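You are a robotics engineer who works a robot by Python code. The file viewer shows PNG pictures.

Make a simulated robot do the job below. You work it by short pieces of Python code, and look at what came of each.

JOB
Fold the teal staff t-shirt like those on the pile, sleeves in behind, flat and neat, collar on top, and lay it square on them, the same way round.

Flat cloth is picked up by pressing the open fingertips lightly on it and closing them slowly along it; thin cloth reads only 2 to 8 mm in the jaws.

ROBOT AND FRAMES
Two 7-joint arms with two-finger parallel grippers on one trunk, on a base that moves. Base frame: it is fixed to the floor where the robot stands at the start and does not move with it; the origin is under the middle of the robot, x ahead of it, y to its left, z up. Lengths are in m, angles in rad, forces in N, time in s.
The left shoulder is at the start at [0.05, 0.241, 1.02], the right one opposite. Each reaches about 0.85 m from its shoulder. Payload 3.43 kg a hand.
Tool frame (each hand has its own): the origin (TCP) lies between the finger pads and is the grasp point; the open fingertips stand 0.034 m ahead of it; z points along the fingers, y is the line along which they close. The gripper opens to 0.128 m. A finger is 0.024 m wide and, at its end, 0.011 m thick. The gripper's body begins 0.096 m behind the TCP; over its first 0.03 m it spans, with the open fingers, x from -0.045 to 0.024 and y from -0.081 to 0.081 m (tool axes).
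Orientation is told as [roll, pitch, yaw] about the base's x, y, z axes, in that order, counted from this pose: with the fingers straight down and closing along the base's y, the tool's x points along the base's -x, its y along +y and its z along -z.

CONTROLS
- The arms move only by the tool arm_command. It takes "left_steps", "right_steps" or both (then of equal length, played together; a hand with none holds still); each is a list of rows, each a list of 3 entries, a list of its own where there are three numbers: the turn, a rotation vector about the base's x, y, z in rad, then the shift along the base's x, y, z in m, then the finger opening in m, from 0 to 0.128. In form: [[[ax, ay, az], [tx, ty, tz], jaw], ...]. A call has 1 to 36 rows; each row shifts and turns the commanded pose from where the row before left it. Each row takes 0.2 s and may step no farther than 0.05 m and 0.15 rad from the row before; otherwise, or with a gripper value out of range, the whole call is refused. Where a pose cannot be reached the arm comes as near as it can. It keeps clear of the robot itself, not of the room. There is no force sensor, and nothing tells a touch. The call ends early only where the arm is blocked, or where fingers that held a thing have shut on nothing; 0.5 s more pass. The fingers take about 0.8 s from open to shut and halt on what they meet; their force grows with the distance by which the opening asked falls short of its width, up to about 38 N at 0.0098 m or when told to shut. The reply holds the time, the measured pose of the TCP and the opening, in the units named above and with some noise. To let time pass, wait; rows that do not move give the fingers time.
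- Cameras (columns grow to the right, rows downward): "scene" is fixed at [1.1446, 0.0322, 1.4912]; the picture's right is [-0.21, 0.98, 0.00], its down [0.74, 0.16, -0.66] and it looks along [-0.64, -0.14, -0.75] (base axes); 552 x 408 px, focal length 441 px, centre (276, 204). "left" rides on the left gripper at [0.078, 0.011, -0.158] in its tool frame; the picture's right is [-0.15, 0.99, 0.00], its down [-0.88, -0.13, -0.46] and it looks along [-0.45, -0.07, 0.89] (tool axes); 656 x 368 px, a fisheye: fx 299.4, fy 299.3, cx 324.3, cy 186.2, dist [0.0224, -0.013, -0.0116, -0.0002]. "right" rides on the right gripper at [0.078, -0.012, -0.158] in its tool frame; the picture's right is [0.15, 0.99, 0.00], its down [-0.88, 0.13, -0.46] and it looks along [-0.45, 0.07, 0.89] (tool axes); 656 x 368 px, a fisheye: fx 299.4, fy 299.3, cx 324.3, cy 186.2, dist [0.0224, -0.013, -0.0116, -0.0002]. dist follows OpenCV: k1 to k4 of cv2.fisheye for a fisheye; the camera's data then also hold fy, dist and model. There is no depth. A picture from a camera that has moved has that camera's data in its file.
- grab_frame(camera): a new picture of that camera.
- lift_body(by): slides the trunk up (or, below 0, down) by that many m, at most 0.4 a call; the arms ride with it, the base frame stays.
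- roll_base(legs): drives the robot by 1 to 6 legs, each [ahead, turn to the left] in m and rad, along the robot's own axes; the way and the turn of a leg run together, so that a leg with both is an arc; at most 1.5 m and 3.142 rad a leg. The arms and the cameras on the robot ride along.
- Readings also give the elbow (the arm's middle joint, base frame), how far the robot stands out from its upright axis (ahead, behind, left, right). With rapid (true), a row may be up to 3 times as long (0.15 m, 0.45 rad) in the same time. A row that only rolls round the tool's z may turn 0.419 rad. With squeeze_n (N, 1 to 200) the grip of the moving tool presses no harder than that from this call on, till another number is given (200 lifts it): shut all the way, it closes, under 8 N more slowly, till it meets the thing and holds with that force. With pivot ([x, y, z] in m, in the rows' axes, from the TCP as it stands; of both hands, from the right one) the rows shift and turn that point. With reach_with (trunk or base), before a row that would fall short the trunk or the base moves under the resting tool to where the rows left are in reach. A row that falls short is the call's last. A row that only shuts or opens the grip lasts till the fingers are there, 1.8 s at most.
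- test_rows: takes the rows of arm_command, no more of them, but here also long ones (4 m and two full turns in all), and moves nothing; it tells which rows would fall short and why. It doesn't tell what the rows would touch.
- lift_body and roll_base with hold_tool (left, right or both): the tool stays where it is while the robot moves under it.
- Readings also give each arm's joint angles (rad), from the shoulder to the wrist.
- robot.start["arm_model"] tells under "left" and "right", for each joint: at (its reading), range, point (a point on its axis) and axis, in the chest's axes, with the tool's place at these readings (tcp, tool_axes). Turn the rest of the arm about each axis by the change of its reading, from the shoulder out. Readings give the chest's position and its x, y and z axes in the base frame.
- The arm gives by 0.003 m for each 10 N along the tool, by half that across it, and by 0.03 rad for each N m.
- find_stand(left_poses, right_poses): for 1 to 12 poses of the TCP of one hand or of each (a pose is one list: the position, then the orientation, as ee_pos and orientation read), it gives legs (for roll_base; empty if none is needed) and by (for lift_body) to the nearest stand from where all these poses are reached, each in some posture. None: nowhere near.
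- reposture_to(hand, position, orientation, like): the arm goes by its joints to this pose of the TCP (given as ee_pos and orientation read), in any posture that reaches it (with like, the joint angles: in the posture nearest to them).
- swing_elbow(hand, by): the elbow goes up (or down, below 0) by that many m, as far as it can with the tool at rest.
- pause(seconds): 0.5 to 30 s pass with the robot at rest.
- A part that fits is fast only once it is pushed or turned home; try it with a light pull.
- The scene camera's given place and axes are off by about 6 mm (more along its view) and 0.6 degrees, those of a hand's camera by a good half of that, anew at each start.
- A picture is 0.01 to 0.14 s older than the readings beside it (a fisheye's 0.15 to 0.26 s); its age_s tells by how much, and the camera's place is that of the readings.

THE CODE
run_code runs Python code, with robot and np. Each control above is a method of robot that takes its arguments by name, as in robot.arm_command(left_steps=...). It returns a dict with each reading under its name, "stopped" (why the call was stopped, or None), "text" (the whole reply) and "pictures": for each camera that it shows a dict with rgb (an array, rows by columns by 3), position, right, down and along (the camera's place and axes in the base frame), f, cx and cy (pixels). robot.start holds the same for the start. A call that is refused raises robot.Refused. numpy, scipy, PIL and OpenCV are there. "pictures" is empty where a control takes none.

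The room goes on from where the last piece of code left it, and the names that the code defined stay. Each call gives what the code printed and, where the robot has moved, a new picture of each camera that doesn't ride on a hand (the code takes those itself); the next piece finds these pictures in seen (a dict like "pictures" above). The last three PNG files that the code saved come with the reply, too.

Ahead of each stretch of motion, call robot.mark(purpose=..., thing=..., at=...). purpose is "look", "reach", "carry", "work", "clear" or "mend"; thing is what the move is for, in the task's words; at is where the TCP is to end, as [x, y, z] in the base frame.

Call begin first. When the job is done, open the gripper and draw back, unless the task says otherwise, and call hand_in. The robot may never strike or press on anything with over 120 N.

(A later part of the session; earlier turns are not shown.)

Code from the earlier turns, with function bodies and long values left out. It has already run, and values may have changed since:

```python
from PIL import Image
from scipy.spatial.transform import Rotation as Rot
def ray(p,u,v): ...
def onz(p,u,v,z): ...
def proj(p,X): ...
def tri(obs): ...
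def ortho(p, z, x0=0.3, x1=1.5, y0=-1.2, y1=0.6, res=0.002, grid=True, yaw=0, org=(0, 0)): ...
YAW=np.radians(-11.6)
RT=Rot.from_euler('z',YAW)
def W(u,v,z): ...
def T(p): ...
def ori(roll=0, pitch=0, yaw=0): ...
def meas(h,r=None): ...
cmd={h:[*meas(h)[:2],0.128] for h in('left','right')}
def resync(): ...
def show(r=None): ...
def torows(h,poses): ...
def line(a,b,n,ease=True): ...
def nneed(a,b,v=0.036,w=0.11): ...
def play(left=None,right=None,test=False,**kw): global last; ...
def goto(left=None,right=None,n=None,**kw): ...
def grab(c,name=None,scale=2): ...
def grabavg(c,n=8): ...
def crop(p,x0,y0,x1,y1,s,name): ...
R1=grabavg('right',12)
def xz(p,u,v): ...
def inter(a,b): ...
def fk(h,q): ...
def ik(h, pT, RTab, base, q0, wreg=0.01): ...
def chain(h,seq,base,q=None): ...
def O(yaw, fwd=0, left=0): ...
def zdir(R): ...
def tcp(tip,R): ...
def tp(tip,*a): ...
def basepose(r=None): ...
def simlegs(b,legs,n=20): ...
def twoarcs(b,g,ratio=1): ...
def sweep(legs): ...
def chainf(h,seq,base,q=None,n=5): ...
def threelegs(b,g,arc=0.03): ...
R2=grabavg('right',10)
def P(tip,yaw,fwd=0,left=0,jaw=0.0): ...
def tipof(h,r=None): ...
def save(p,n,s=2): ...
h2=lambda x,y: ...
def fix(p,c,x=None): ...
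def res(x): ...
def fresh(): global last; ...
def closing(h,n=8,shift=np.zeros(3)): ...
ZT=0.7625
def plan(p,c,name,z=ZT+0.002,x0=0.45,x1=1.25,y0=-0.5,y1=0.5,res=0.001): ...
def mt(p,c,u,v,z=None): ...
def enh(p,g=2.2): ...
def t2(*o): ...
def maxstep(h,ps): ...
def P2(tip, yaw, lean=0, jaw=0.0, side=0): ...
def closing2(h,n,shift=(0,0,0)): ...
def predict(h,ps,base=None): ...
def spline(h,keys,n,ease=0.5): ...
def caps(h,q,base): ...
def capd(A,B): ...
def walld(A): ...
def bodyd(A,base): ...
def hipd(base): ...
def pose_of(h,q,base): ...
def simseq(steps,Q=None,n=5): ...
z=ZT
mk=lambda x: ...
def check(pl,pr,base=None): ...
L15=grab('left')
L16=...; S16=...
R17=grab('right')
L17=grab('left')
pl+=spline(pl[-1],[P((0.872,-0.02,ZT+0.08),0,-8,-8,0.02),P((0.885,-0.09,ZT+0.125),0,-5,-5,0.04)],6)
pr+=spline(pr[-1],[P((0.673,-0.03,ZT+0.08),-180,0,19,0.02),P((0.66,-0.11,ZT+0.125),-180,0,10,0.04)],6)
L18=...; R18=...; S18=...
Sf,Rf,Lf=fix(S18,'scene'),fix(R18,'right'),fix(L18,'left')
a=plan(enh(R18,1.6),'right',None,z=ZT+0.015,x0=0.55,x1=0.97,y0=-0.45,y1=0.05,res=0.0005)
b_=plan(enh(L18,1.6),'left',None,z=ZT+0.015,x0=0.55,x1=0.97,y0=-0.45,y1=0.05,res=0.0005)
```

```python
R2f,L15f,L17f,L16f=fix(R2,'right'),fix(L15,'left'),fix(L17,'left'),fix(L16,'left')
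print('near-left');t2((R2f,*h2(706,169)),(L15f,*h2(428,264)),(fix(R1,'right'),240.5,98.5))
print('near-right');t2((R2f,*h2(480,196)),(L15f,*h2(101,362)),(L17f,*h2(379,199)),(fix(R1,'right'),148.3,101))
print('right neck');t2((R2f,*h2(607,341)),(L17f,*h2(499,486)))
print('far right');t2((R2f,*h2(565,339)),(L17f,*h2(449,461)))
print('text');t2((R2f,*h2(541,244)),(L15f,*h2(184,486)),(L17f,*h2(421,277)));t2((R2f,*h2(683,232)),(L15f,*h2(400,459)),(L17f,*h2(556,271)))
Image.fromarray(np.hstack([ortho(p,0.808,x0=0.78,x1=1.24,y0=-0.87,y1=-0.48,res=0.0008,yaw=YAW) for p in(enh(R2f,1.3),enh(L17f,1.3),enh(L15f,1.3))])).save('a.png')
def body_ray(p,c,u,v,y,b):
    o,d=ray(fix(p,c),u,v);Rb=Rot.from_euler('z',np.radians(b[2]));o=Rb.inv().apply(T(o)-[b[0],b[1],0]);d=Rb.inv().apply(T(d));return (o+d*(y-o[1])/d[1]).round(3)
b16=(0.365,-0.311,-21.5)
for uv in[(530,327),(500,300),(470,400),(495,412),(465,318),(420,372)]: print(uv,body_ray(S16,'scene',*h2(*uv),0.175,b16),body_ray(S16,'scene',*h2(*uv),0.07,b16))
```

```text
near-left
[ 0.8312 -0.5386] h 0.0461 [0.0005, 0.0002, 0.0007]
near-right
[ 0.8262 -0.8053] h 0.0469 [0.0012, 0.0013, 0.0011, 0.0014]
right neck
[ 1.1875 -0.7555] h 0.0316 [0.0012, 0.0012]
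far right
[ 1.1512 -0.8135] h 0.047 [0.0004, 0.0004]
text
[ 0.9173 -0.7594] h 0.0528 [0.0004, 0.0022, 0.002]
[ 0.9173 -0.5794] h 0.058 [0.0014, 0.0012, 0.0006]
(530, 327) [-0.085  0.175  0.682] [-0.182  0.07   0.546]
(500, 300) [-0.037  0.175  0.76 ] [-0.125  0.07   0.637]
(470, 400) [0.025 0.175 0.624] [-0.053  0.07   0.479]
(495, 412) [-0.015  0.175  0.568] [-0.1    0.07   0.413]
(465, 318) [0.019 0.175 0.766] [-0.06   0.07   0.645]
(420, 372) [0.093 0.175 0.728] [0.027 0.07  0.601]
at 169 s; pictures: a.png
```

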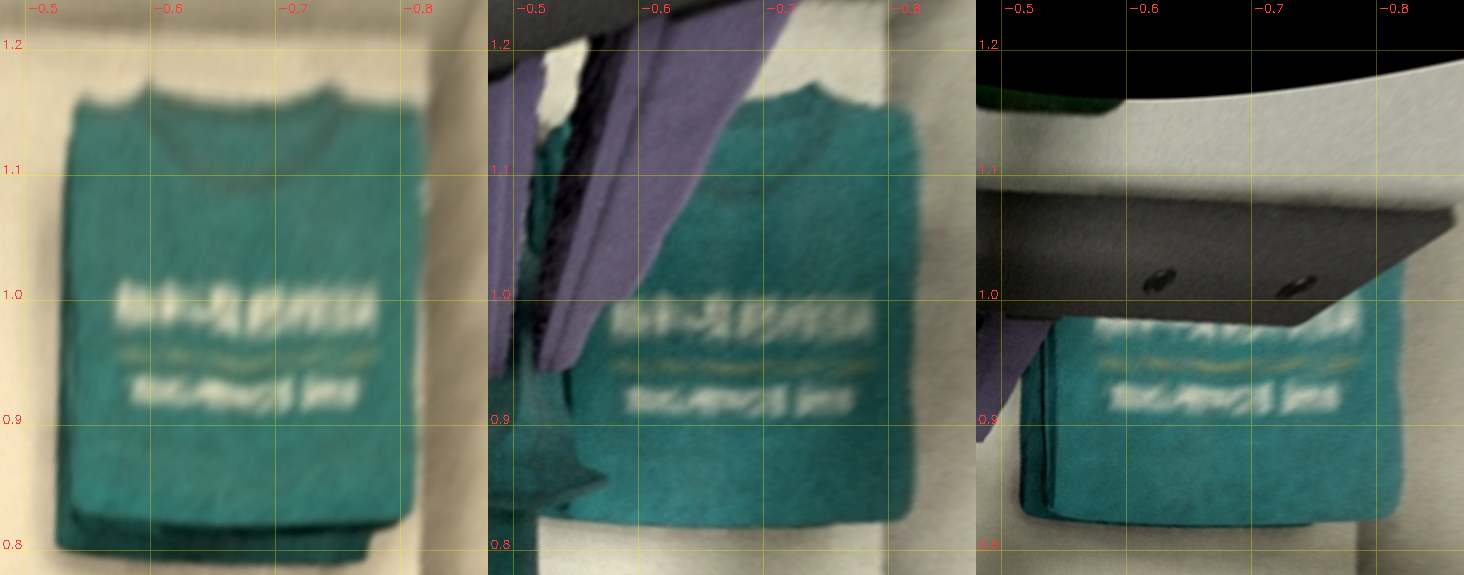

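```python
def pair(mid,psi,pitch,jaw=0.0,sep=0.22,tl=-14,tr=-6,jr=None):
    # mid: midpoint of the fingertips; psi: yaw of the pair (0: left hand at +u, 90: left hand at +v); pitch: fingers toward the pair's +y (deg)
    F=Rot.from_euler('z',np.radians(psi));out=[]
    for sgn,t,yw,j in((1,tl,0,jaw),(-1,tr,-180,jaw if jr is None else jr)):
        R=RT*F*Rot.from_euler('x',np.radians(pitch))*Rot.from_euler('y',-np.radians(t))*Rot.from_euler('z',np.radians(yw))
        out.append([RT.apply(tcp(np.array(mid)+F.apply([sgn*sep/2,0,0]),R)),R,j])
    return out
for Bc in[(0.39,-0.316,-17,1.12),(0.39,-0.316,-17,1.16)]:
  b=basepose();print(Bc)
  steps=[('now',b,P((0.87,-0.14,z+0.11),0,-10,0),P((0.66,-0.14,z+0.11),-180,-3,8)),('turn',Bc,P((0.88,-0.39,z+0.11),-30,-10,0),P((0.62,-0.29,z+0.11),-210,-3,8)),
  ('pre',Bc,*pair((0.745,-0.345,z+0.06),-6,10)),('grip',Bc,*pair((0.745,-0.33,z+0.008),-6,10)),
  ('lift1',Bc,*pair((0.755,-0.23,z+0.16),-6,0)),('lift2',Bc,*pair((0.77,-0.19,z+0.36),-3,-15)),
  ('rot',Bc,*pair((0.86,-0.36,z+0.41),40,-35)),('rot2',Bc,*pair((1.0,-0.57,z+0.41),80,-60)),
  ('far',Bc,*pair((1.145,-0.675,z+0.37),90,-72)),('half',Bc,*pair((1.0,-0.675,z+0.22),90,-60)),('final',Bc,*pair((0.86,-0.675,z+0.065),90,-50)),('out',Bc,*pair((0.81,-0.67,z+0.10),90,-42))]
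  Q=simseq(steps)
```

```text
(0.39, -0.316, -17, 1.12)
now      errL 0.000 errR 0.000 arms 0.024 wall 0.289 body 0.121 hip 0.037 elR [ 0.75 -0.46  1.23] 
      qL [ 1.69  0.09 -1.75  0.92 -1.28  1.65 -2.55] qR [ 1.94  0.01 -1.83  1.78 -1.24  1.11  1.89]
turn     errL 0.000 errR 0.000 arms 0.033 wall 0.190 body 0.019 hip 0.005 elR [ 0.66 -0.62  1.22] 
      qL [ 1.68  0.33 -1.69  1.3  -1.28  1.58 -2.41] qR [ 1.9  -0.04 -1.71  2.03 -1.3   1.14  2.22]
pre      errL 0.000 errR 0.000 arms 0.034 wall 0.137 body 0.031 hip 0.005 elR [ 0.65 -0.67  1.18] 
      qL [ 1.62  0.27 -1.78  1.29 -1.31  1.65 -1.93] qR [ 1.77  0.13 -1.84  2.08 -1.42  1.07  1.68]
grip     errL 0.000 errR 0.000 arms 0.034 wall 0.141 body 0.052 hip 0.005 elR [ 0.66 -0.65  1.13] 
      qL [ 1.53  0.3  -1.82  1.3  -1.37  1.56 -1.95] qR [ 1.61  0.07 -1.89  2.01 -1.59  1.07  1.72]
lift1    errL 0.000 errR 0.000 arms 0.034 wall 0.176 body 0.043 hip 0.005 elR [ 0.67 -0.52  1.19] 
      qL [ 1.78  0.75 -1.66  1.61 -1.2   1.74 -2.06] qR [ 1.81 -0.35 -1.5   1.55 -1.24  1.55  1.72]
lift2    errL 0.000 errR 0.072 arms 0.024 wall 0.282 body 0.044 hip 0.005 elR [ 0.55 -0.48  1.35] 
      qL [ 2.17  0.83 -1.67  1.3  -0.87  1.98 -2.25] qR [ 2.56 -0.37 -1.57  1.15 -0.56  1.74  1.32]
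rot      errL 0.000 errR 0.000 arms 0.034 wall 0.255 body 0.072 hip 0.005 elR [ 0.55 -0.55  1.37] 
      qL [ 2.18  0.91 -1.57  1.5  -1.02  1.44 -1.51] qR [ 2.56 -0.13 -1.74  1.33 -1.09  1.89  0.32]
rot2     errL 0.000 errR 0.000 arms 0.020 wall 0.078 body 0.140 hip 0.005 elR [ 0.5  -0.76  1.32] 
      qL [ 2.3   0.41 -1.91  1.69 -1.93  1.03 -0.11] qR [ 2.45  0.56 -2.16  1.69 -1.85  0.92 -0.37]
far      errL 0.000 errR 0.000 arms 0.033 wall 0.043 body 0.153 hip 0.005 elR [ 0.59 -0.76  1.22] 
      qL [ 1.98 -0.1  -2.03  0.92 -2.22  0.92 -0.02] qR [ 1.94  0.46 -2.06  0.91 -1.64  0.33 -1.05]
half     errL 0.000 errR 0.000 arms 0.034 wall -0.003 body 0.155 hip 0.005 elR [ 0.49 -0.84  1.18] 
      qL [ 1.98 -0.08 -2.08  1.47 -2.24  1.17  0.44] qR [ 1.93  0.9  -2.08  1.64 -2.28  0.53 -0.53]
final    errL 0.000 errR 0.000 arms 0.034 wall -0.001 body 0.116 hip 0.005 elR [ 0.4  -0.87  1.12] 
      qL [ 1.65 -0.19 -2.04  1.64 -2.4   1.42  0.71] qR [ 1.69  1.21 -2.12  1.98 -2.65  0.6  -0.37]
out      errL 0.000 errR 0.000 arms 0.034 wall 0.019 body 0.091 hip 0.005 elR [ 0.37 -0.87  1.14] 
      qL [ 1.78 -0.17 -1.93  1.76 -2.18  1.42  0.72] qR [ 1.9   1.33 -2.14  2.13 -2.25  0.79 -0.72]
(0.39, -0.316, -17, 1.16)
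now      errL 0.000 errR 0.000 arms 0.024 wall 0.289 body 0.121 hip 0.037 elR [ 0.75 -0.46  1.23] 
      qL [ 1.69  0.09 -1.75  0.92 -1.28  1.65 -2.55] qR [ 1.94  0.01 -1.83  1.78 -1.24  1.11  1.89]
turn     errL 0.000 errR 0.000 arms 0.033 wall 0.196 body 0.019 hip 0.005 elR [ 0.66 -0.61  1.24] 
      qL [ 1.63  0.32 -1.73  1.3  -1.31  1.5  -2.42] qR [ 1.83 -0.06 -1.8   2.03 -1.41  1.09  2.25]
pre      errL 0.000 errR 0.000 arms 0.034 wall 0.147 body 0.031 hip 0.005 elR [ 0.66 -0.66  1.2 ] 
      qL [ 1.56  0.25 -1.83  1.26 -1.33  1.57 -1.95] qR [ 1.73  0.09 -1.95  2.06 -1.51  0.99  1.7 ]
grip     errL 0.000 errR 0.000 arms 0.034 wall 0.150 body 0.052 hip 0.005 elR [ 0.67 -0.64  1.15] 
      qL [ 1.48  0.27 -1.87  1.25 -1.39  1.49 -1.97] qR [ 1.57  0.03 -2.    1.97 -1.66  0.99  1.73]
lift1    errL 0.000 errR 0.000 arms 0.034 wall 0.183 body 0.043 hip 0.005 elR [ 0.67 -0.52  1.21] 
      qL [ 1.72  0.75 -1.7   1.63 -1.25  1.66 -2.07] qR [ 1.74 -0.36 -1.57  1.58 -1.31  1.49  1.73]
lift2    errL 0.000 errR 0.070 arms 0.033 wall 0.276 body 0.043 hip 0.005 elR [ 0.57 -0.49  1.38] 
      qL [ 1.95  0.89 -1.44  1.41 -1.    1.98 -2.19] qR [ 2.47 -0.37 -1.57  1.24 -0.63  1.67  1.37]
rot      errL 0.000 errR 0.000 arms 0.034 wall 0.254 body 0.061 hip 0.005 elR [ 0.55 -0.55  1.41] 
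      qL [ 1.95  0.96 -1.35  1.61 -1.16  1.45 -1.45] qR [ 2.56 -0.13 -1.8   1.44 -1.06  1.78  0.39]
rot2     errL 0.000 errR 0.000 arms 0.020 wall 0.077 body 0.132 hip 0.005 elR [ 0.5  -0.76  1.36] 
      qL [ 2.05  0.47 -1.69  1.76 -2.14  1.18 -0.11] qR [ 2.45  0.55 -2.26  1.76 -1.95  0.85 -0.22]
far      errL 0.000 errR 0.000 arms 0.033 wall 0.043 body 0.167 hip 0.005 elR [ 0.59 -0.75  1.26] 
      qL [ 1.83 -0.05 -1.87  0.96 -2.45  0.99 -0.01] qR [ 1.97  0.43 -2.3   0.95 -1.78  0.18 -0.74]
half     errL 0.000 errR 0.000 arms 0.034 wall -0.003 body 0.169 hip 0.005 elR [ 0.5  -0.84  1.21] 
      qL [ 1.8  -0.05 -2.    1.46 -2.41  1.25  0.42] qR [ 1.88  0.88 -2.15  1.63 -2.47  0.47 -0.34]
final    errL 0.000 errR 0.000 arms 0.034 wall -0.003 body 0.116 hip 0.005 elR [ 0.42 -0.87  1.15] 
      qL [ 1.49 -0.17 -2.03  1.58 -2.55  1.44  0.67] qR [ 1.56  1.17 -2.1   1.92 -2.83  0.56 -0.23]
out      errL 0.000 errR 0.000 arms 0.034 wall 0.017 body 0.091 hip 0.005 elR [ 0.38 -0.87  1.17] 
      qL [ 1.59 -0.15 -1.92  1.73 -2.34  1.49  0.68] qR [ 1.76  1.3  -2.14  2.1  -2.41  0.72 -0.61]
at 169 s; pictures: none, as the robot has not moved
```

```python
def az(p,u,v):
    o,d=ray(p,*h2(u,v));o=T(o);d=T(d);return o[:2],d[:2]/np.linalg.norm(d[:2])
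def atv(r,v): return round(r[0][0]+r[1][0]*(v-r[0][1])/r[1][1],3)
R17f=fix(R17,'right')
for nm,p,pts in[('R2',R2f,[(375,72),(200,400),(243,217),(130,445),(165,287)]),('L16',L16f,[(380,72),(200,82),(380,42),(200,48)]),('R17',R17f,[(1040,243),(1200,335),(1030,265),(1200,370),(1020,285),(1200,400)])]:
    for q in pts:
        r=az(p,*q);print(nm,q,r[0].round(3),r[1].round(3),'u at v=-0.86:',atv(r,-0.86),' -0.96:',atv(r,-0.96))
print('wall from corner:');t2((R2f,*h2(568,356)),(L17f,*h2(472,521)))
crop(enh(R17,1.0),480,80,656,280,5,'a.png');crop(L16,20,0,260,120,5,'b.png')
```

```text
R2 (375, 72) [ 0.401 -0.458] [ 0.518 -0.855] u at v=-0.86: 0.644  -0.96: 0.705
R2 (200, 400) [ 0.401 -0.458] [ 0.506 -0.863] u at v=-0.86: 0.636  -0.96: 0.695
R2 (243, 217) [ 0.401 -0.458] [ 0.449 -0.894] u at v=-0.86: 0.602  -0.96: 0.653
R2 (130, 445) [ 0.401 -0.458] [ 0.429 -0.903] u at v=-0.86: 0.592  -0.96: 0.639
R2 (165, 287) [ 0.401 -0.458] [ 0.387 -0.922] u at v=-0.86: 0.569  -0.96: 0.611
L16 (380, 72) [ 0.806 -0.47 ] [-0.324 -0.946] u at v=-0.86: 0.672  -0.96: 0.638
L16 (200, 82) [ 0.806 -0.47 ] [-0.331 -0.944] u at v=-0.86: 0.669  -0.96: 0.634
L16 (380, 42) [ 0.806 -0.47 ] [-0.392 -0.92 ] u at v=-0.86: 0.639  -0.96: 0.597
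L16 (200, 48) [ 0.806 -0.47 ] [-0.388 -0.921] u at v=-0.86: 0.641  -0.96: 0.599
R17 (1040, 243) [ 0.729 -0.319] [-0.122 -0.993] u at v=-0.86: 0.663  -0.96: 0.651
R17 (1200, 335) [ 0.729 -0.319] [-0.124 -0.992] u at v=-0.86: 0.662  -0.96: 0.649
R17 (1030, 265) [ 0.729 -0.319] [-0.173 -0.985] u at v=-0.86: 0.635  -0.96: 0.617
R17 (1200, 370) [ 0.729 -0.319] [-0.172 -0.985] u at v=-0.86: 0.635  -0.96: 0.618
R17 (1020, 285) [ 0.729 -0.319] [-0.219 -0.976] u at v=-0.86: 0.608  -0.96: 0.585
R17 (1200, 400) [ 0.729 -0.319] [-0.211 -0.978] u at v=-0.86: 0.613  -0.96: 0.591
wall from corner:
[ 1.2898 -0.8677] h -0.0011 [0.0019, 0.0019]
at 169 s; pictures: a.png, b.png
```

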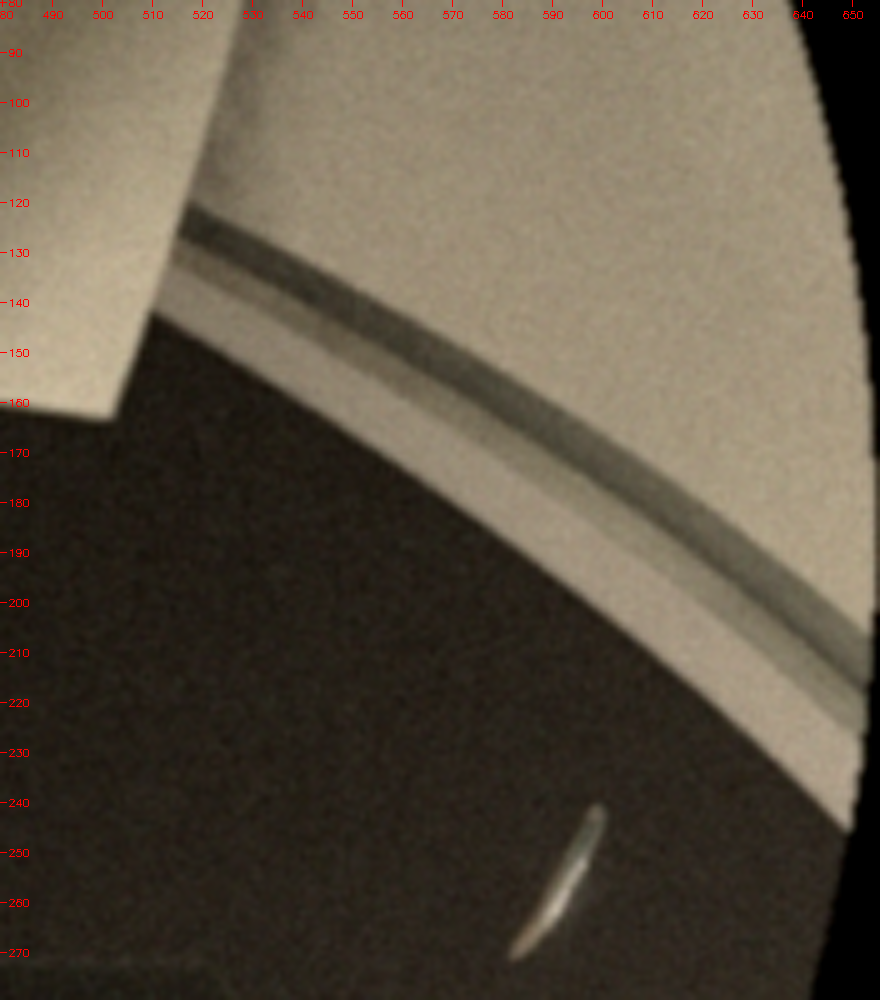

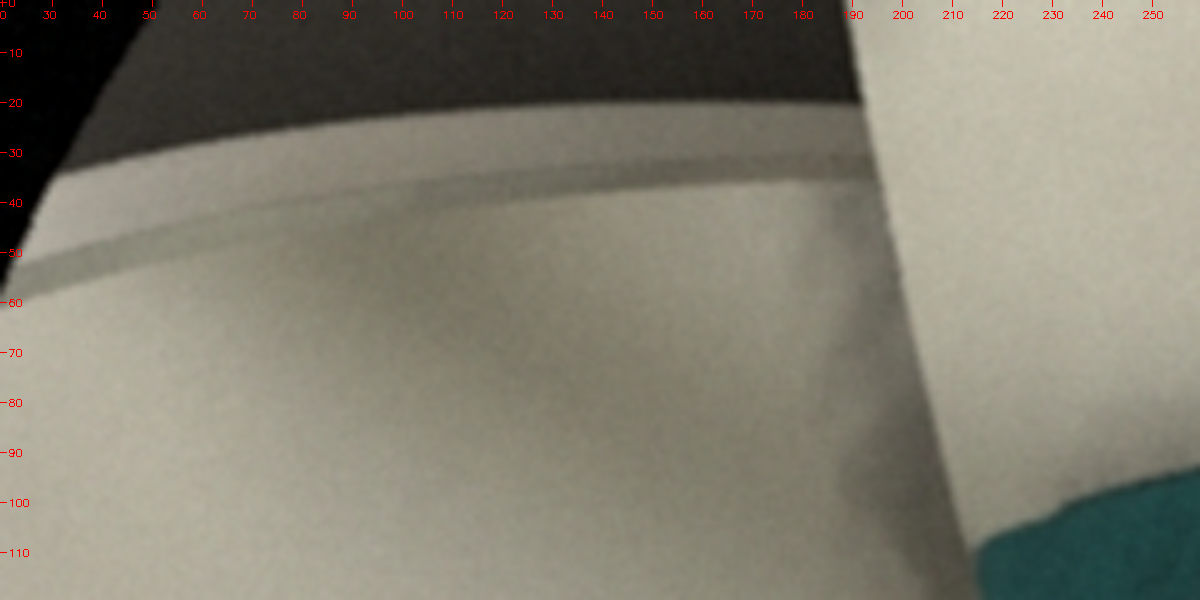

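```python
def walld(A):
    s=np.linspace(0,1,8)[:,None];m=9
    for a0,a1,r in A:
        for p in a0+(a1-a0)*s:
            m=min(m,0.525-p[1]-r,p[1]+0.95-r,np.hypot(max(0.65-p[0],0),max(p[1]+0.876,0))-r,1.30-p[0]-r)
    return m
legs=[[0.018,float(np.radians(-17.5-basepose()[2]))]];sweep(legs)
robot.mark(purpose='reach',thing='fold end of the folded teal staff t-shirt',at=W(0.88,-0.39,0.92).tolist())
last=robot.roll_base(legs=legs);resync();show()
gl,gr=pair((0.746,-0.350,ZT+0.075),-6,10,0.05)
pl=spline('left',[gl],6);pr=spline('right',[gr],6)
if check(pl,pr):
    play(pl,pr);show()
    S19=grab('scene');L19=grab('left');R19=grab('right');crop(enh(S19,1.6),0,160,260,360,5,'c.png')
    a=plan(enh(R19,1.6),'right',None,z=ZT+0.012,x0=0.55,x1=0.97,y0=-0.45,y1=0.05,res=0.0005);b_=plan(enh(L19,1.6),'left',None,z=ZT+0.012,x0=0.55,x1=0.97,y0=-0.45,y1=0.05,res=0.0005)
    a[:400]=b_[:400];Image.fromarray(a).save('b.png');plan(enh(S19,1.6),'scene','a.png',z=ZT+0.012,x0=0.55,x1=0.97,y0=-0.45,y1=0.05,res=0.0005)
```

```text
left_elbow [ 0.65 -0.13  1.17] [0.81 0.05 1.17] [ 0.81 -0.13  1.17]
right_elbow [ 0.64 -0.61  1.24] [ 0.73 -0.44  1.24] [ 0.64 -0.61  1.24]
left_ee_pos [ 0.9  -0.39  0.92] [ 0.95 -0.1   0.92] [ 0.95 -0.39  0.92]
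right_ee_pos [ 0.67 -0.29  0.92] [ 0.74 -0.12  0.92] [ 0.74 -0.29  0.92]
left T [ 0.948  -0.3835  0.9215] rpy [ -4.9   5.1 -30.8] gap 0.0396 err [0. 0. 0.] elbow [ 0.81 -0.13  1.17] q [1.737, 0.262, -1.772, 1.018, -1.234, 1.56, -2.642]
right T [ 0.736 -0.293  0.921] rpy [ -9.9   0.  149.7] gap 0.0396 err [0. 0. 0.] elbow [ 0.64 -0.61  1.24] q [1.981, -0.061, -1.817, 1.724, -1.251, 1.098, 1.925]
base [ 0.385 -0.315] -17.2 chest [0.3107, -0.3837, 1.1194] out [0.64, 0.28, 0.37, 0.3] clock 171.7 stopped None
err 0.000 arms 0.034 wall 0.160 (row 5) body 0.063 qL [ 1.69  0.24 -1.85  1.25 -1.22  1.63 -1.96] qR [ 1.94  0.11 -1.92  2.07 -1.27  0.96  1.59] elR [ 0.64 -0.66  1.22]
every row is in reach
left T [ 0.8631 -0.3679  0.8704] rpy [10.4 13.5 -3.6] gap 0.0485 err [0.0002 0.0002 0.0004] elbow [ 0.81 -0.14  1.16] q [1.707, 0.229, -1.876, 1.234, -1.203, 1.616, -1.974]
right T [ 0.639  -0.3449  0.8704] rpy [-10.3  -5.7 175.1] gap 0.0497 err [-0.0005 -0.     -0.0004] elbow [ 0.63 -0.67  1.2 ] q [1.866, 0.141, -1.869, 2.07, -1.325, 1.028, 1.609]
base [ 0.385 -0.315] -17.2 chest [0.3108, -0.3836, 1.1194] out [0.59, 0.28, 0.36, 0.33] clock 173.3 stopped None
at 173 s; pictures: scene, c.png, b.png, a.png
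```

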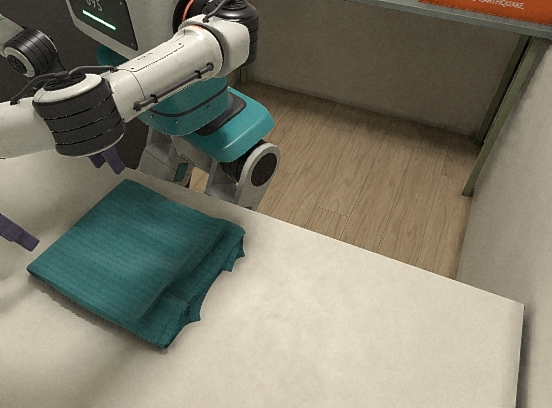

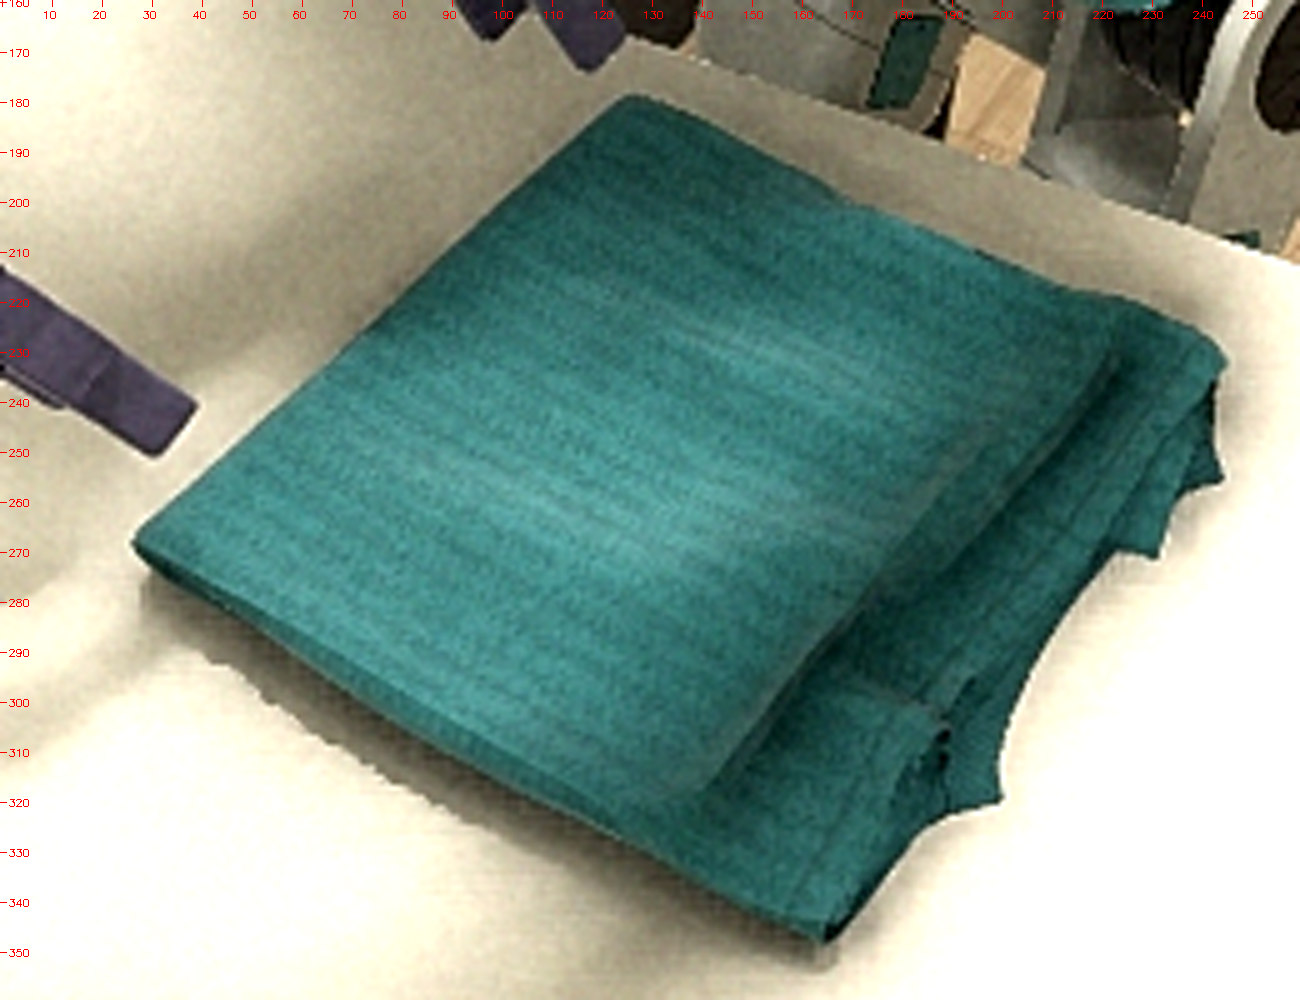

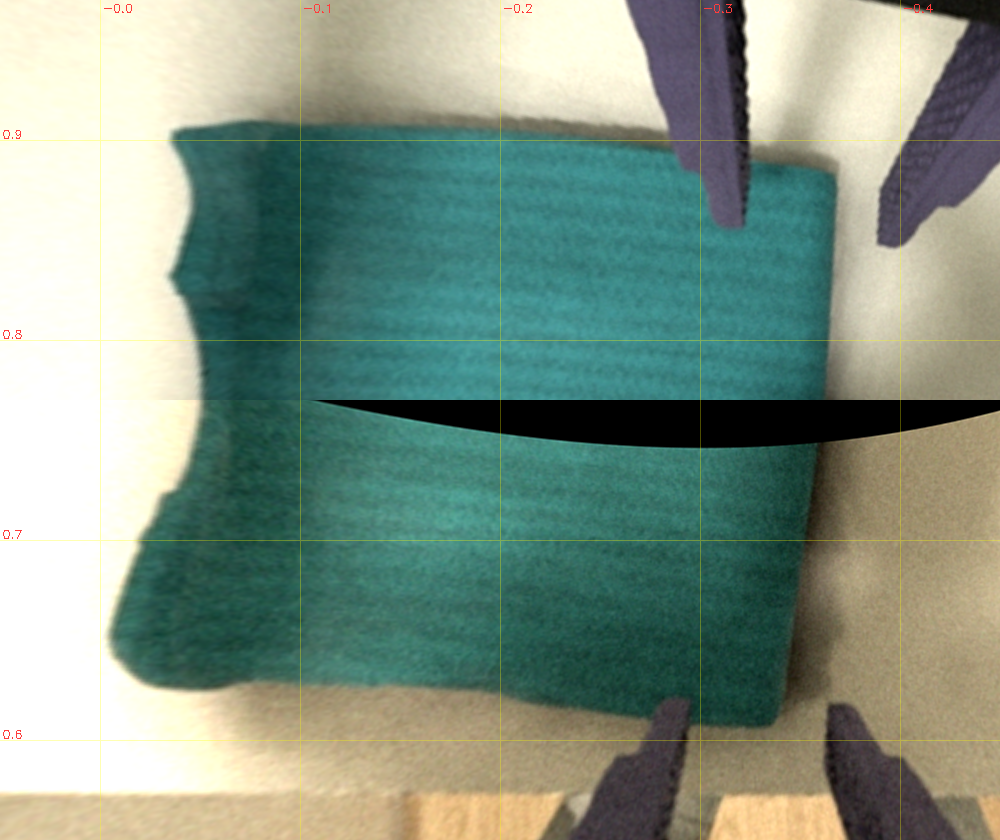

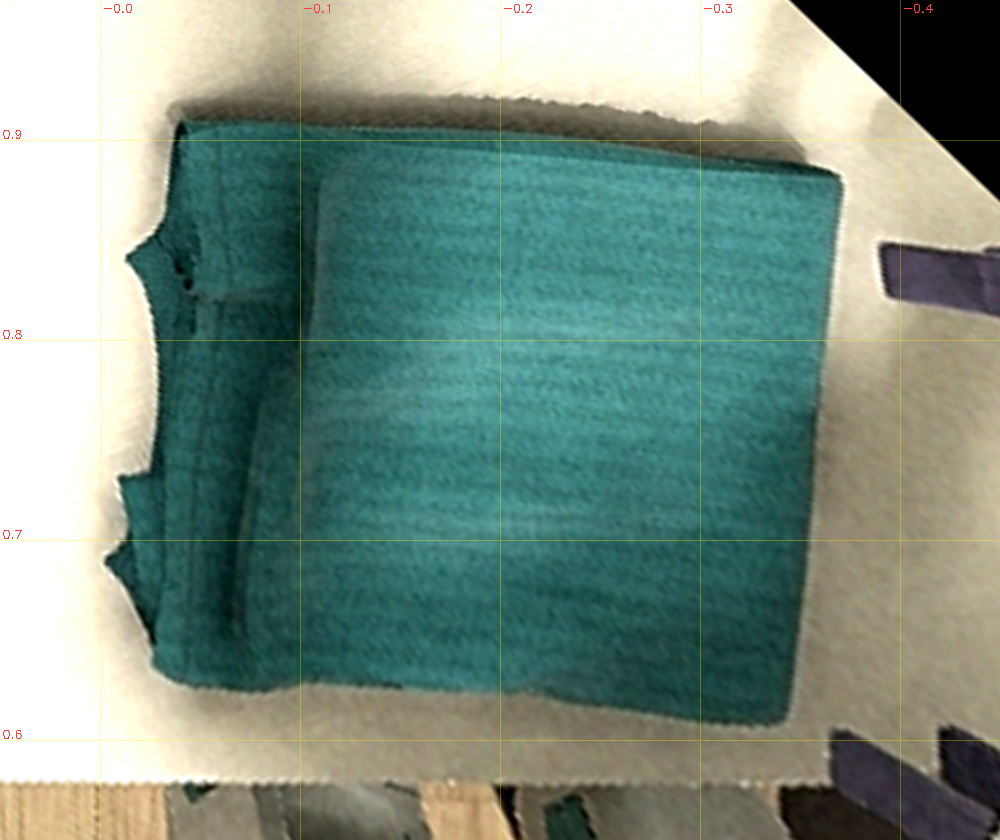

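```python
gl,gr=pair((0.7473,-0.343,ZT+0.0063),-6.2,9,0.05);gr[0]=gr[0]-[0,0,0.0016]
ml,mr=pair((0.7468,-0.347,ZT+0.03),-6.2,9,0.05)
pl=line(cmd['left'],ml,2,False)+line(ml,gl,4);pr=line(cmd['right'],mr,2,False)+line(mr,gr,4)
if check(pl,pr):
    robot.mark(purpose='reach',thing='fold end of the folded teal staff t-shirt',at=gl[0].tolist())
    play(pl,pr);show()
    ez=[meas(h)[0][2]-cmd[h][0][2] for h in cmd];print(ez)
    save(enh(grab('left'),1.4),'a.png');save(enh(grab('right'),1.6),'b.png')
```

```text
err 0.000 arms 0.034 wall 0.159 (row 0) body 0.062 qL [ 1.59  0.24 -1.92  1.23 -1.27  1.5  -2.  ] qR [ 1.7   0.06 -1.96  2.   -1.52  1.    1.68] elR [ 0.66 -0.65  1.15]
every row is in reach
left T [ 0.864  -0.3612  0.8018] rpy [ 9.5 13.6 -3.9] gap 0.0485 err [-0.0004 -0.0002  0.0004] elbow [ 0.81 -0.14  1.12] q [1.595, 0.234, -1.929, 1.218, -1.265, 1.496, -2.002]
right T [ 0.6409 -0.3366  0.8013] rpy [ -9.1  -5.8 175. ] gap 0.0497 err [0.     0.0002 0.0007] elbow [ 0.65 -0.65  1.16] q [1.747, 0.045, -2.002, 1.995, -1.48, 0.946, 1.656]
base [ 0.385 -0.315] -17.2 chest [0.3106, -0.3837, 1.1188] out [0.59, 0.28, 0.37, 0.31] clock 175.0 stopped None
[np.float64(0.00041610762374888477), np.float64(0.0007025588622582291)]
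at 175 s; pictures: scene, a.png, b.png
```

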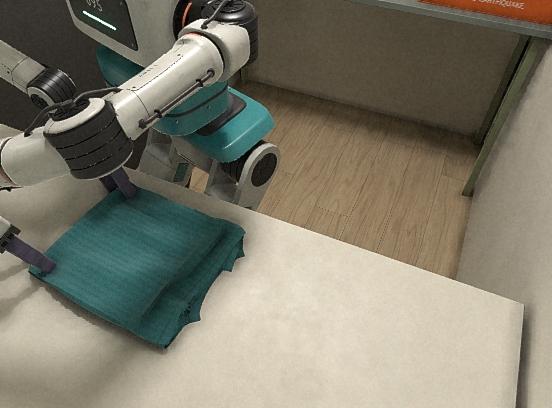

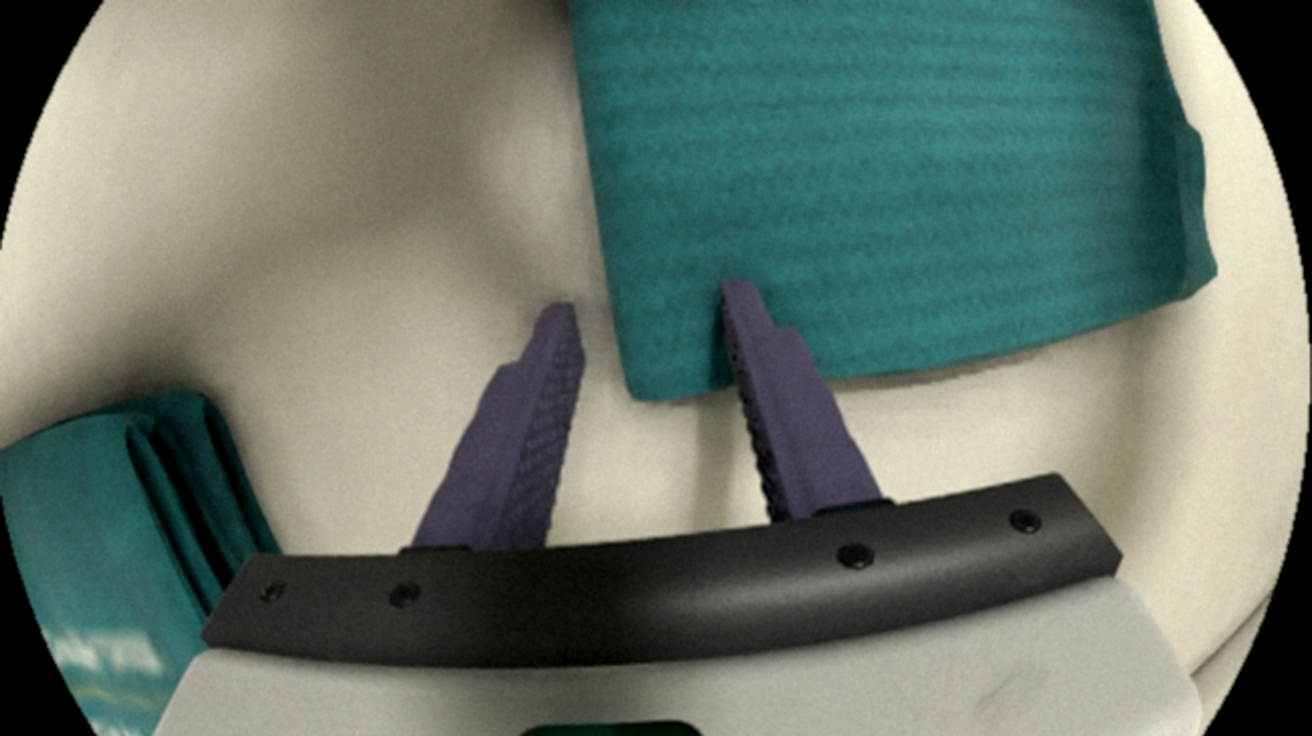

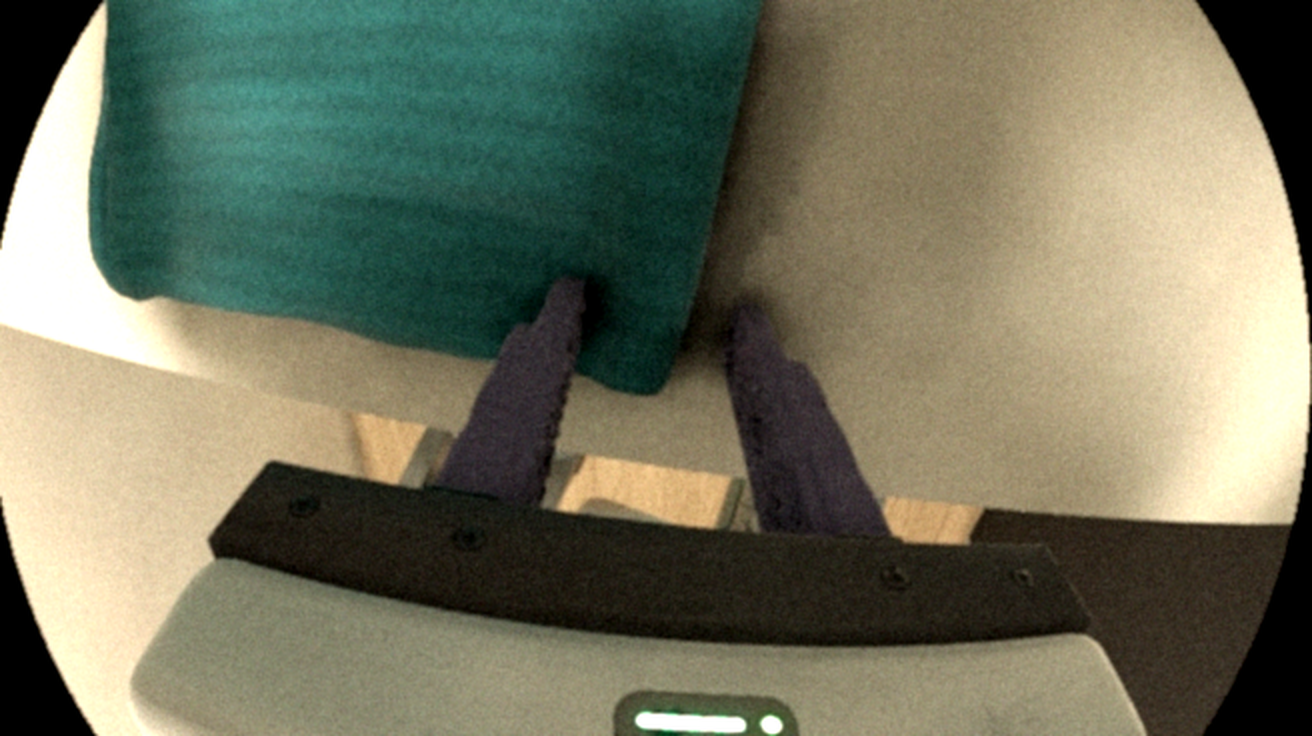

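```python
import inspect
show()
pl=grab('left'); pr=grab('right')
save(pl,'l.png'); save(pr,'r.png'); save(grab('scene'),'s.png')
```

```text
left T [ 0.864  -0.3612  0.8018] rpy [ 9.5 13.6 -3.9] gap 0.0485 err [-0.0004 -0.0002  0.0004] elbow [ 0.81 -0.14  1.12] q [1.595, 0.234, -1.929, 1.218, -1.265, 1.496, -2.002]
right T [ 0.6409 -0.3366  0.8013] rpy [ -9.1  -5.8 175. ] gap 0.0497 err [0.     0.0002 0.0007] elbow [ 0.65 -0.65  1.16] q [1.747, 0.045, -2.002, 1.995, -1.48, 0.946, 1.656]
base [ 0.385 -0.315] -17.2 chest [0.3106, -0.3837, 1.1188] out [0.59, 0.28, 0.37, 0.31] clock 175.0 stopped None
at 175 s; pictures: l.png, r.png, s.png
```

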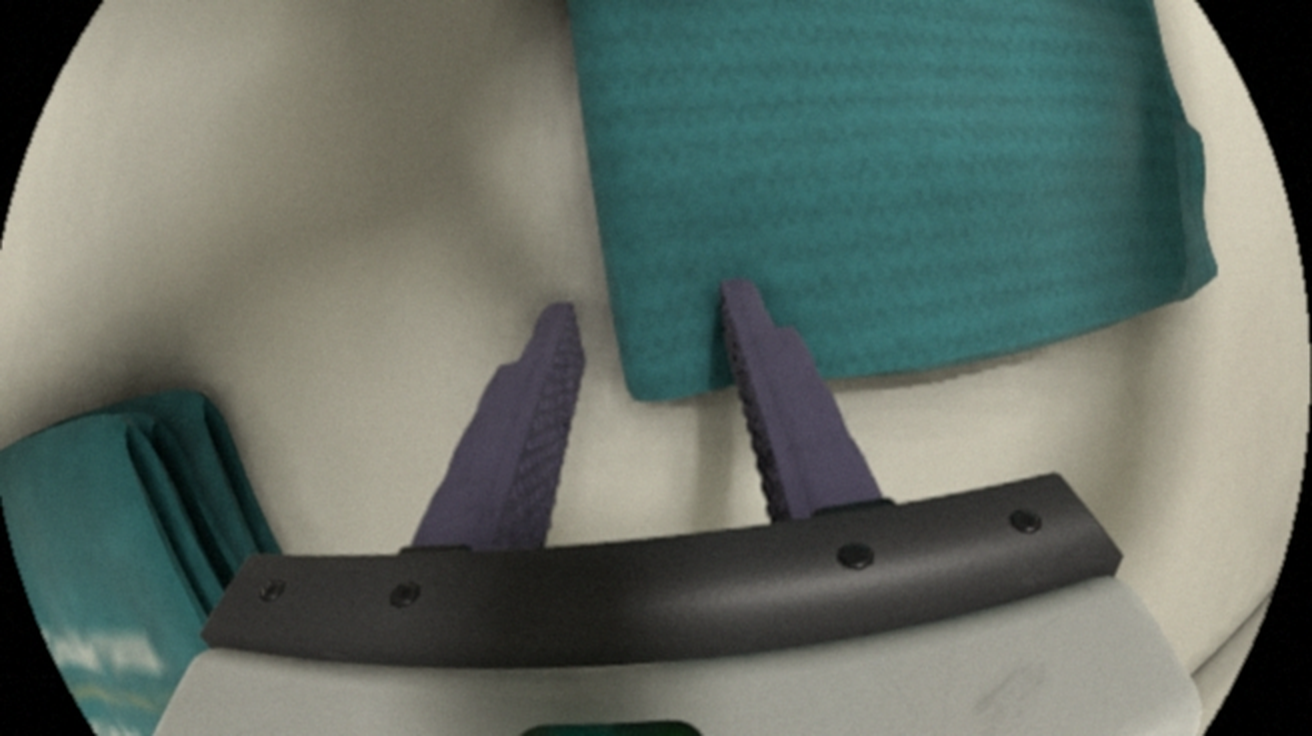

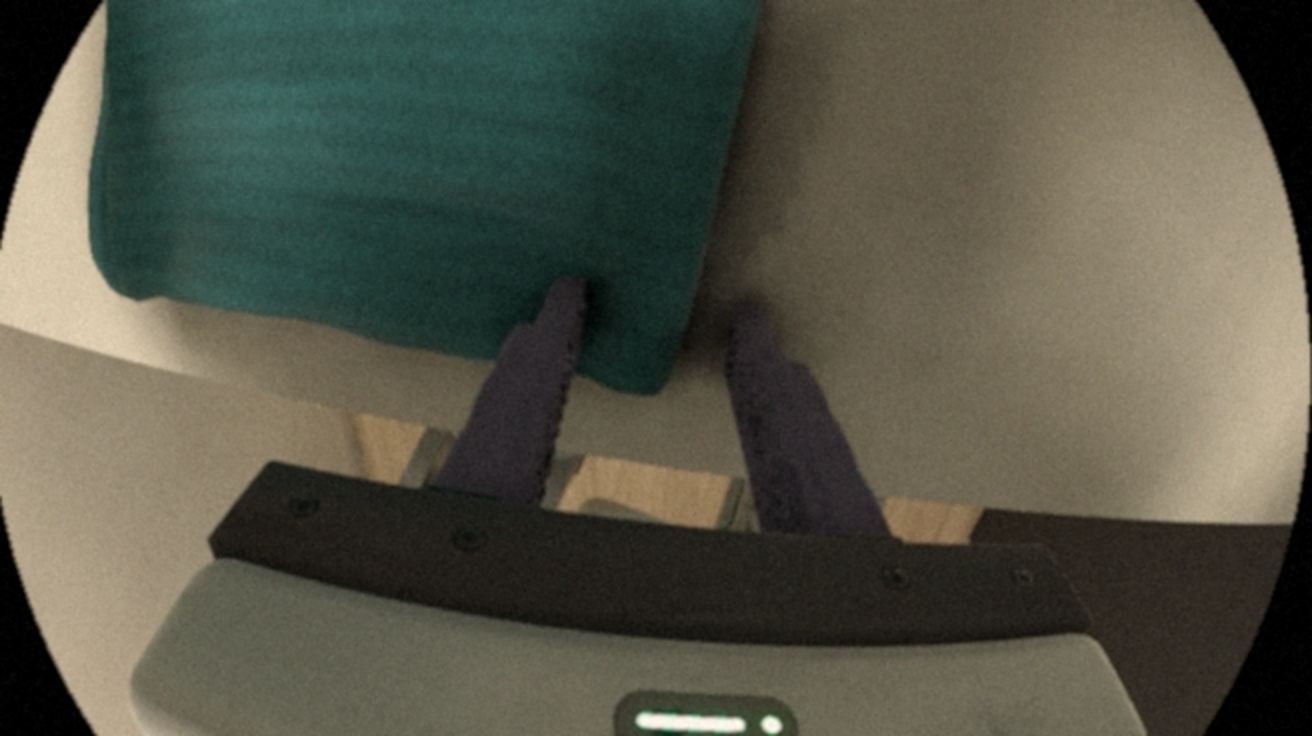

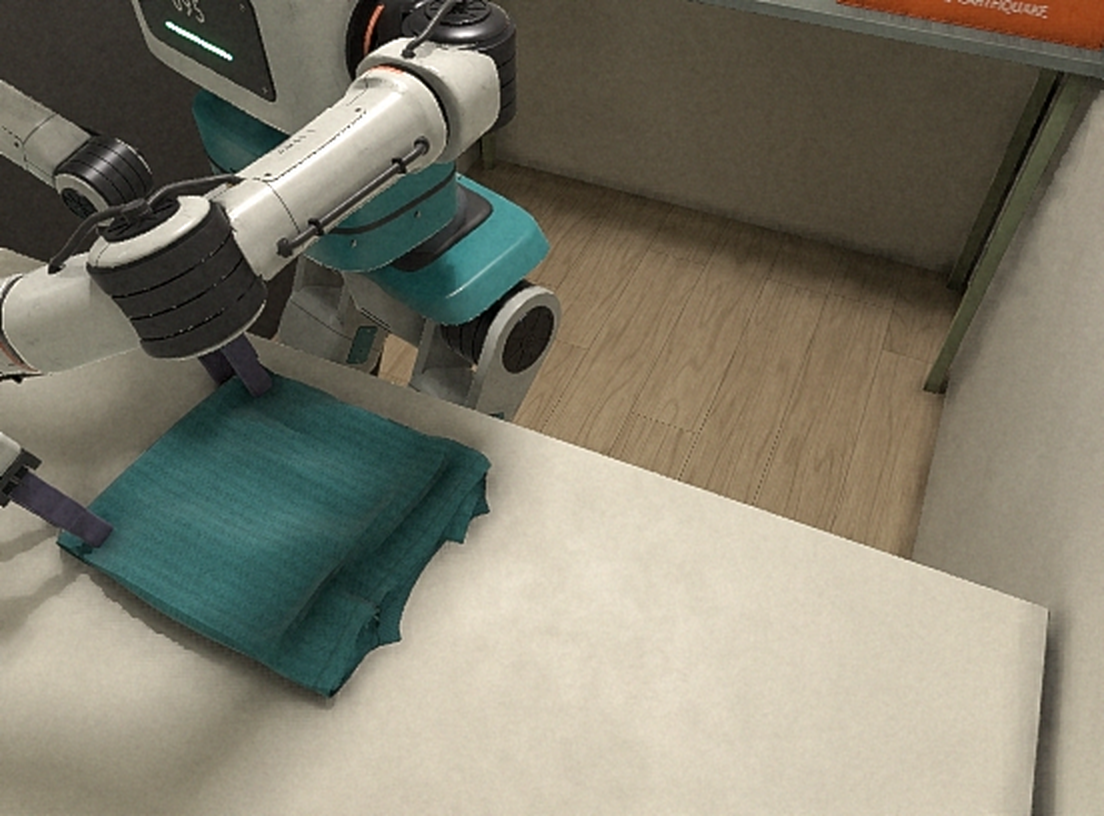

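```python
PSI=-6.2
ey=Rot.from_euler('z',np.radians(PSI)).apply([0,1,0]);ez=np.array([0,0,1.])
anc=np.array([0.7473,-0.343,ZT+0.0063])+0.025*(np.cos(np.radians(9))*ey+np.sin(np.radians(9))*ez)-0.0015*ez
def scoop(g,th,jaw=None,dz=0):
    mid=anc-(g/2)*(np.cos(np.radians(th))*ey+np.sin(np.radians(th))*ez)+dz*ez
    l,r=pair(mid,PSI,th,g if jaw is None else jaw)
    r[0]=r[0]-0.0016*ez
    return l,r
gs=[0.05,0.05,0.045,0.040,0.035,0.030,0.026]
rows=[scoop(g,np.degrees(np.arcsin(0.0095/(g+0.011)))) for g in gs]
L=[x[0] for x in rows];Rr=[x[1] for x in rows]
print([round(np.degrees(np.arcsin(0.0095/(g+0.011))),1) for g in gs])
ext=[scoop(0.02,18),scoop(0.014,22)]
ok=check(L+[e[0] for e in ext],Rr+[e[1] for e in ext])
if ok:
    robot.mark(purpose='reach',thing='teal staff t-shirt, fold end',at=list(map(float,L[-1][0])))
    play(L,Rr);show()
    pl=grab('left'); pr=grab('right')
    crop(pl,200,80,480,260,4,'l.png'); crop(enh(pr,1.6) if False else pr,200,80,480,260,4,'r.png')
```

```text
[np.float64(9.0), np.float64(9.0), np.float64(9.8), np.float64(10.7), np.float64(11.9), np.float64(13.4), np.float64(14.9)]
err 0.000 arms 0.035 wall 0.124 (row 8) body 0.062 qL [ 1.6   0.09 -2.03  1.08 -1.25  1.63 -1.97] qR [ 1.6   0.22 -1.96  2.07 -1.65  0.83  1.62] elR [ 0.64 -0.7   1.12]
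every row is in reach
left T [ 0.8647 -0.3528  0.8008] rpy [15.4 13.3 -2.4] gap 0.0264 err [-0.0007 -0.0006  0.001 ] elbow [ 0.81 -0.15  1.12] q [1.595, 0.18, -1.96, 1.164, -1.274, 1.566, -1.986]
right T [ 0.6419 -0.3298  0.8003] rpy [-14.9  -5.8 175.3] gap 0.0264 err [-0.0003 -0.0017  0.0013] elbow [ 0.65 -0.66  1.16] q [1.714, 0.103, -2.002, 2.023, -1.531, 0.867, 1.642]
base [ 0.385 -0.315] -17.2 chest [0.3103, -0.3841, 1.1188] out [0.6, 0.28, 0.35, 0.32] clock 176.9 stopped None
at 177 s; pictures: scene, l.png, r.png
```

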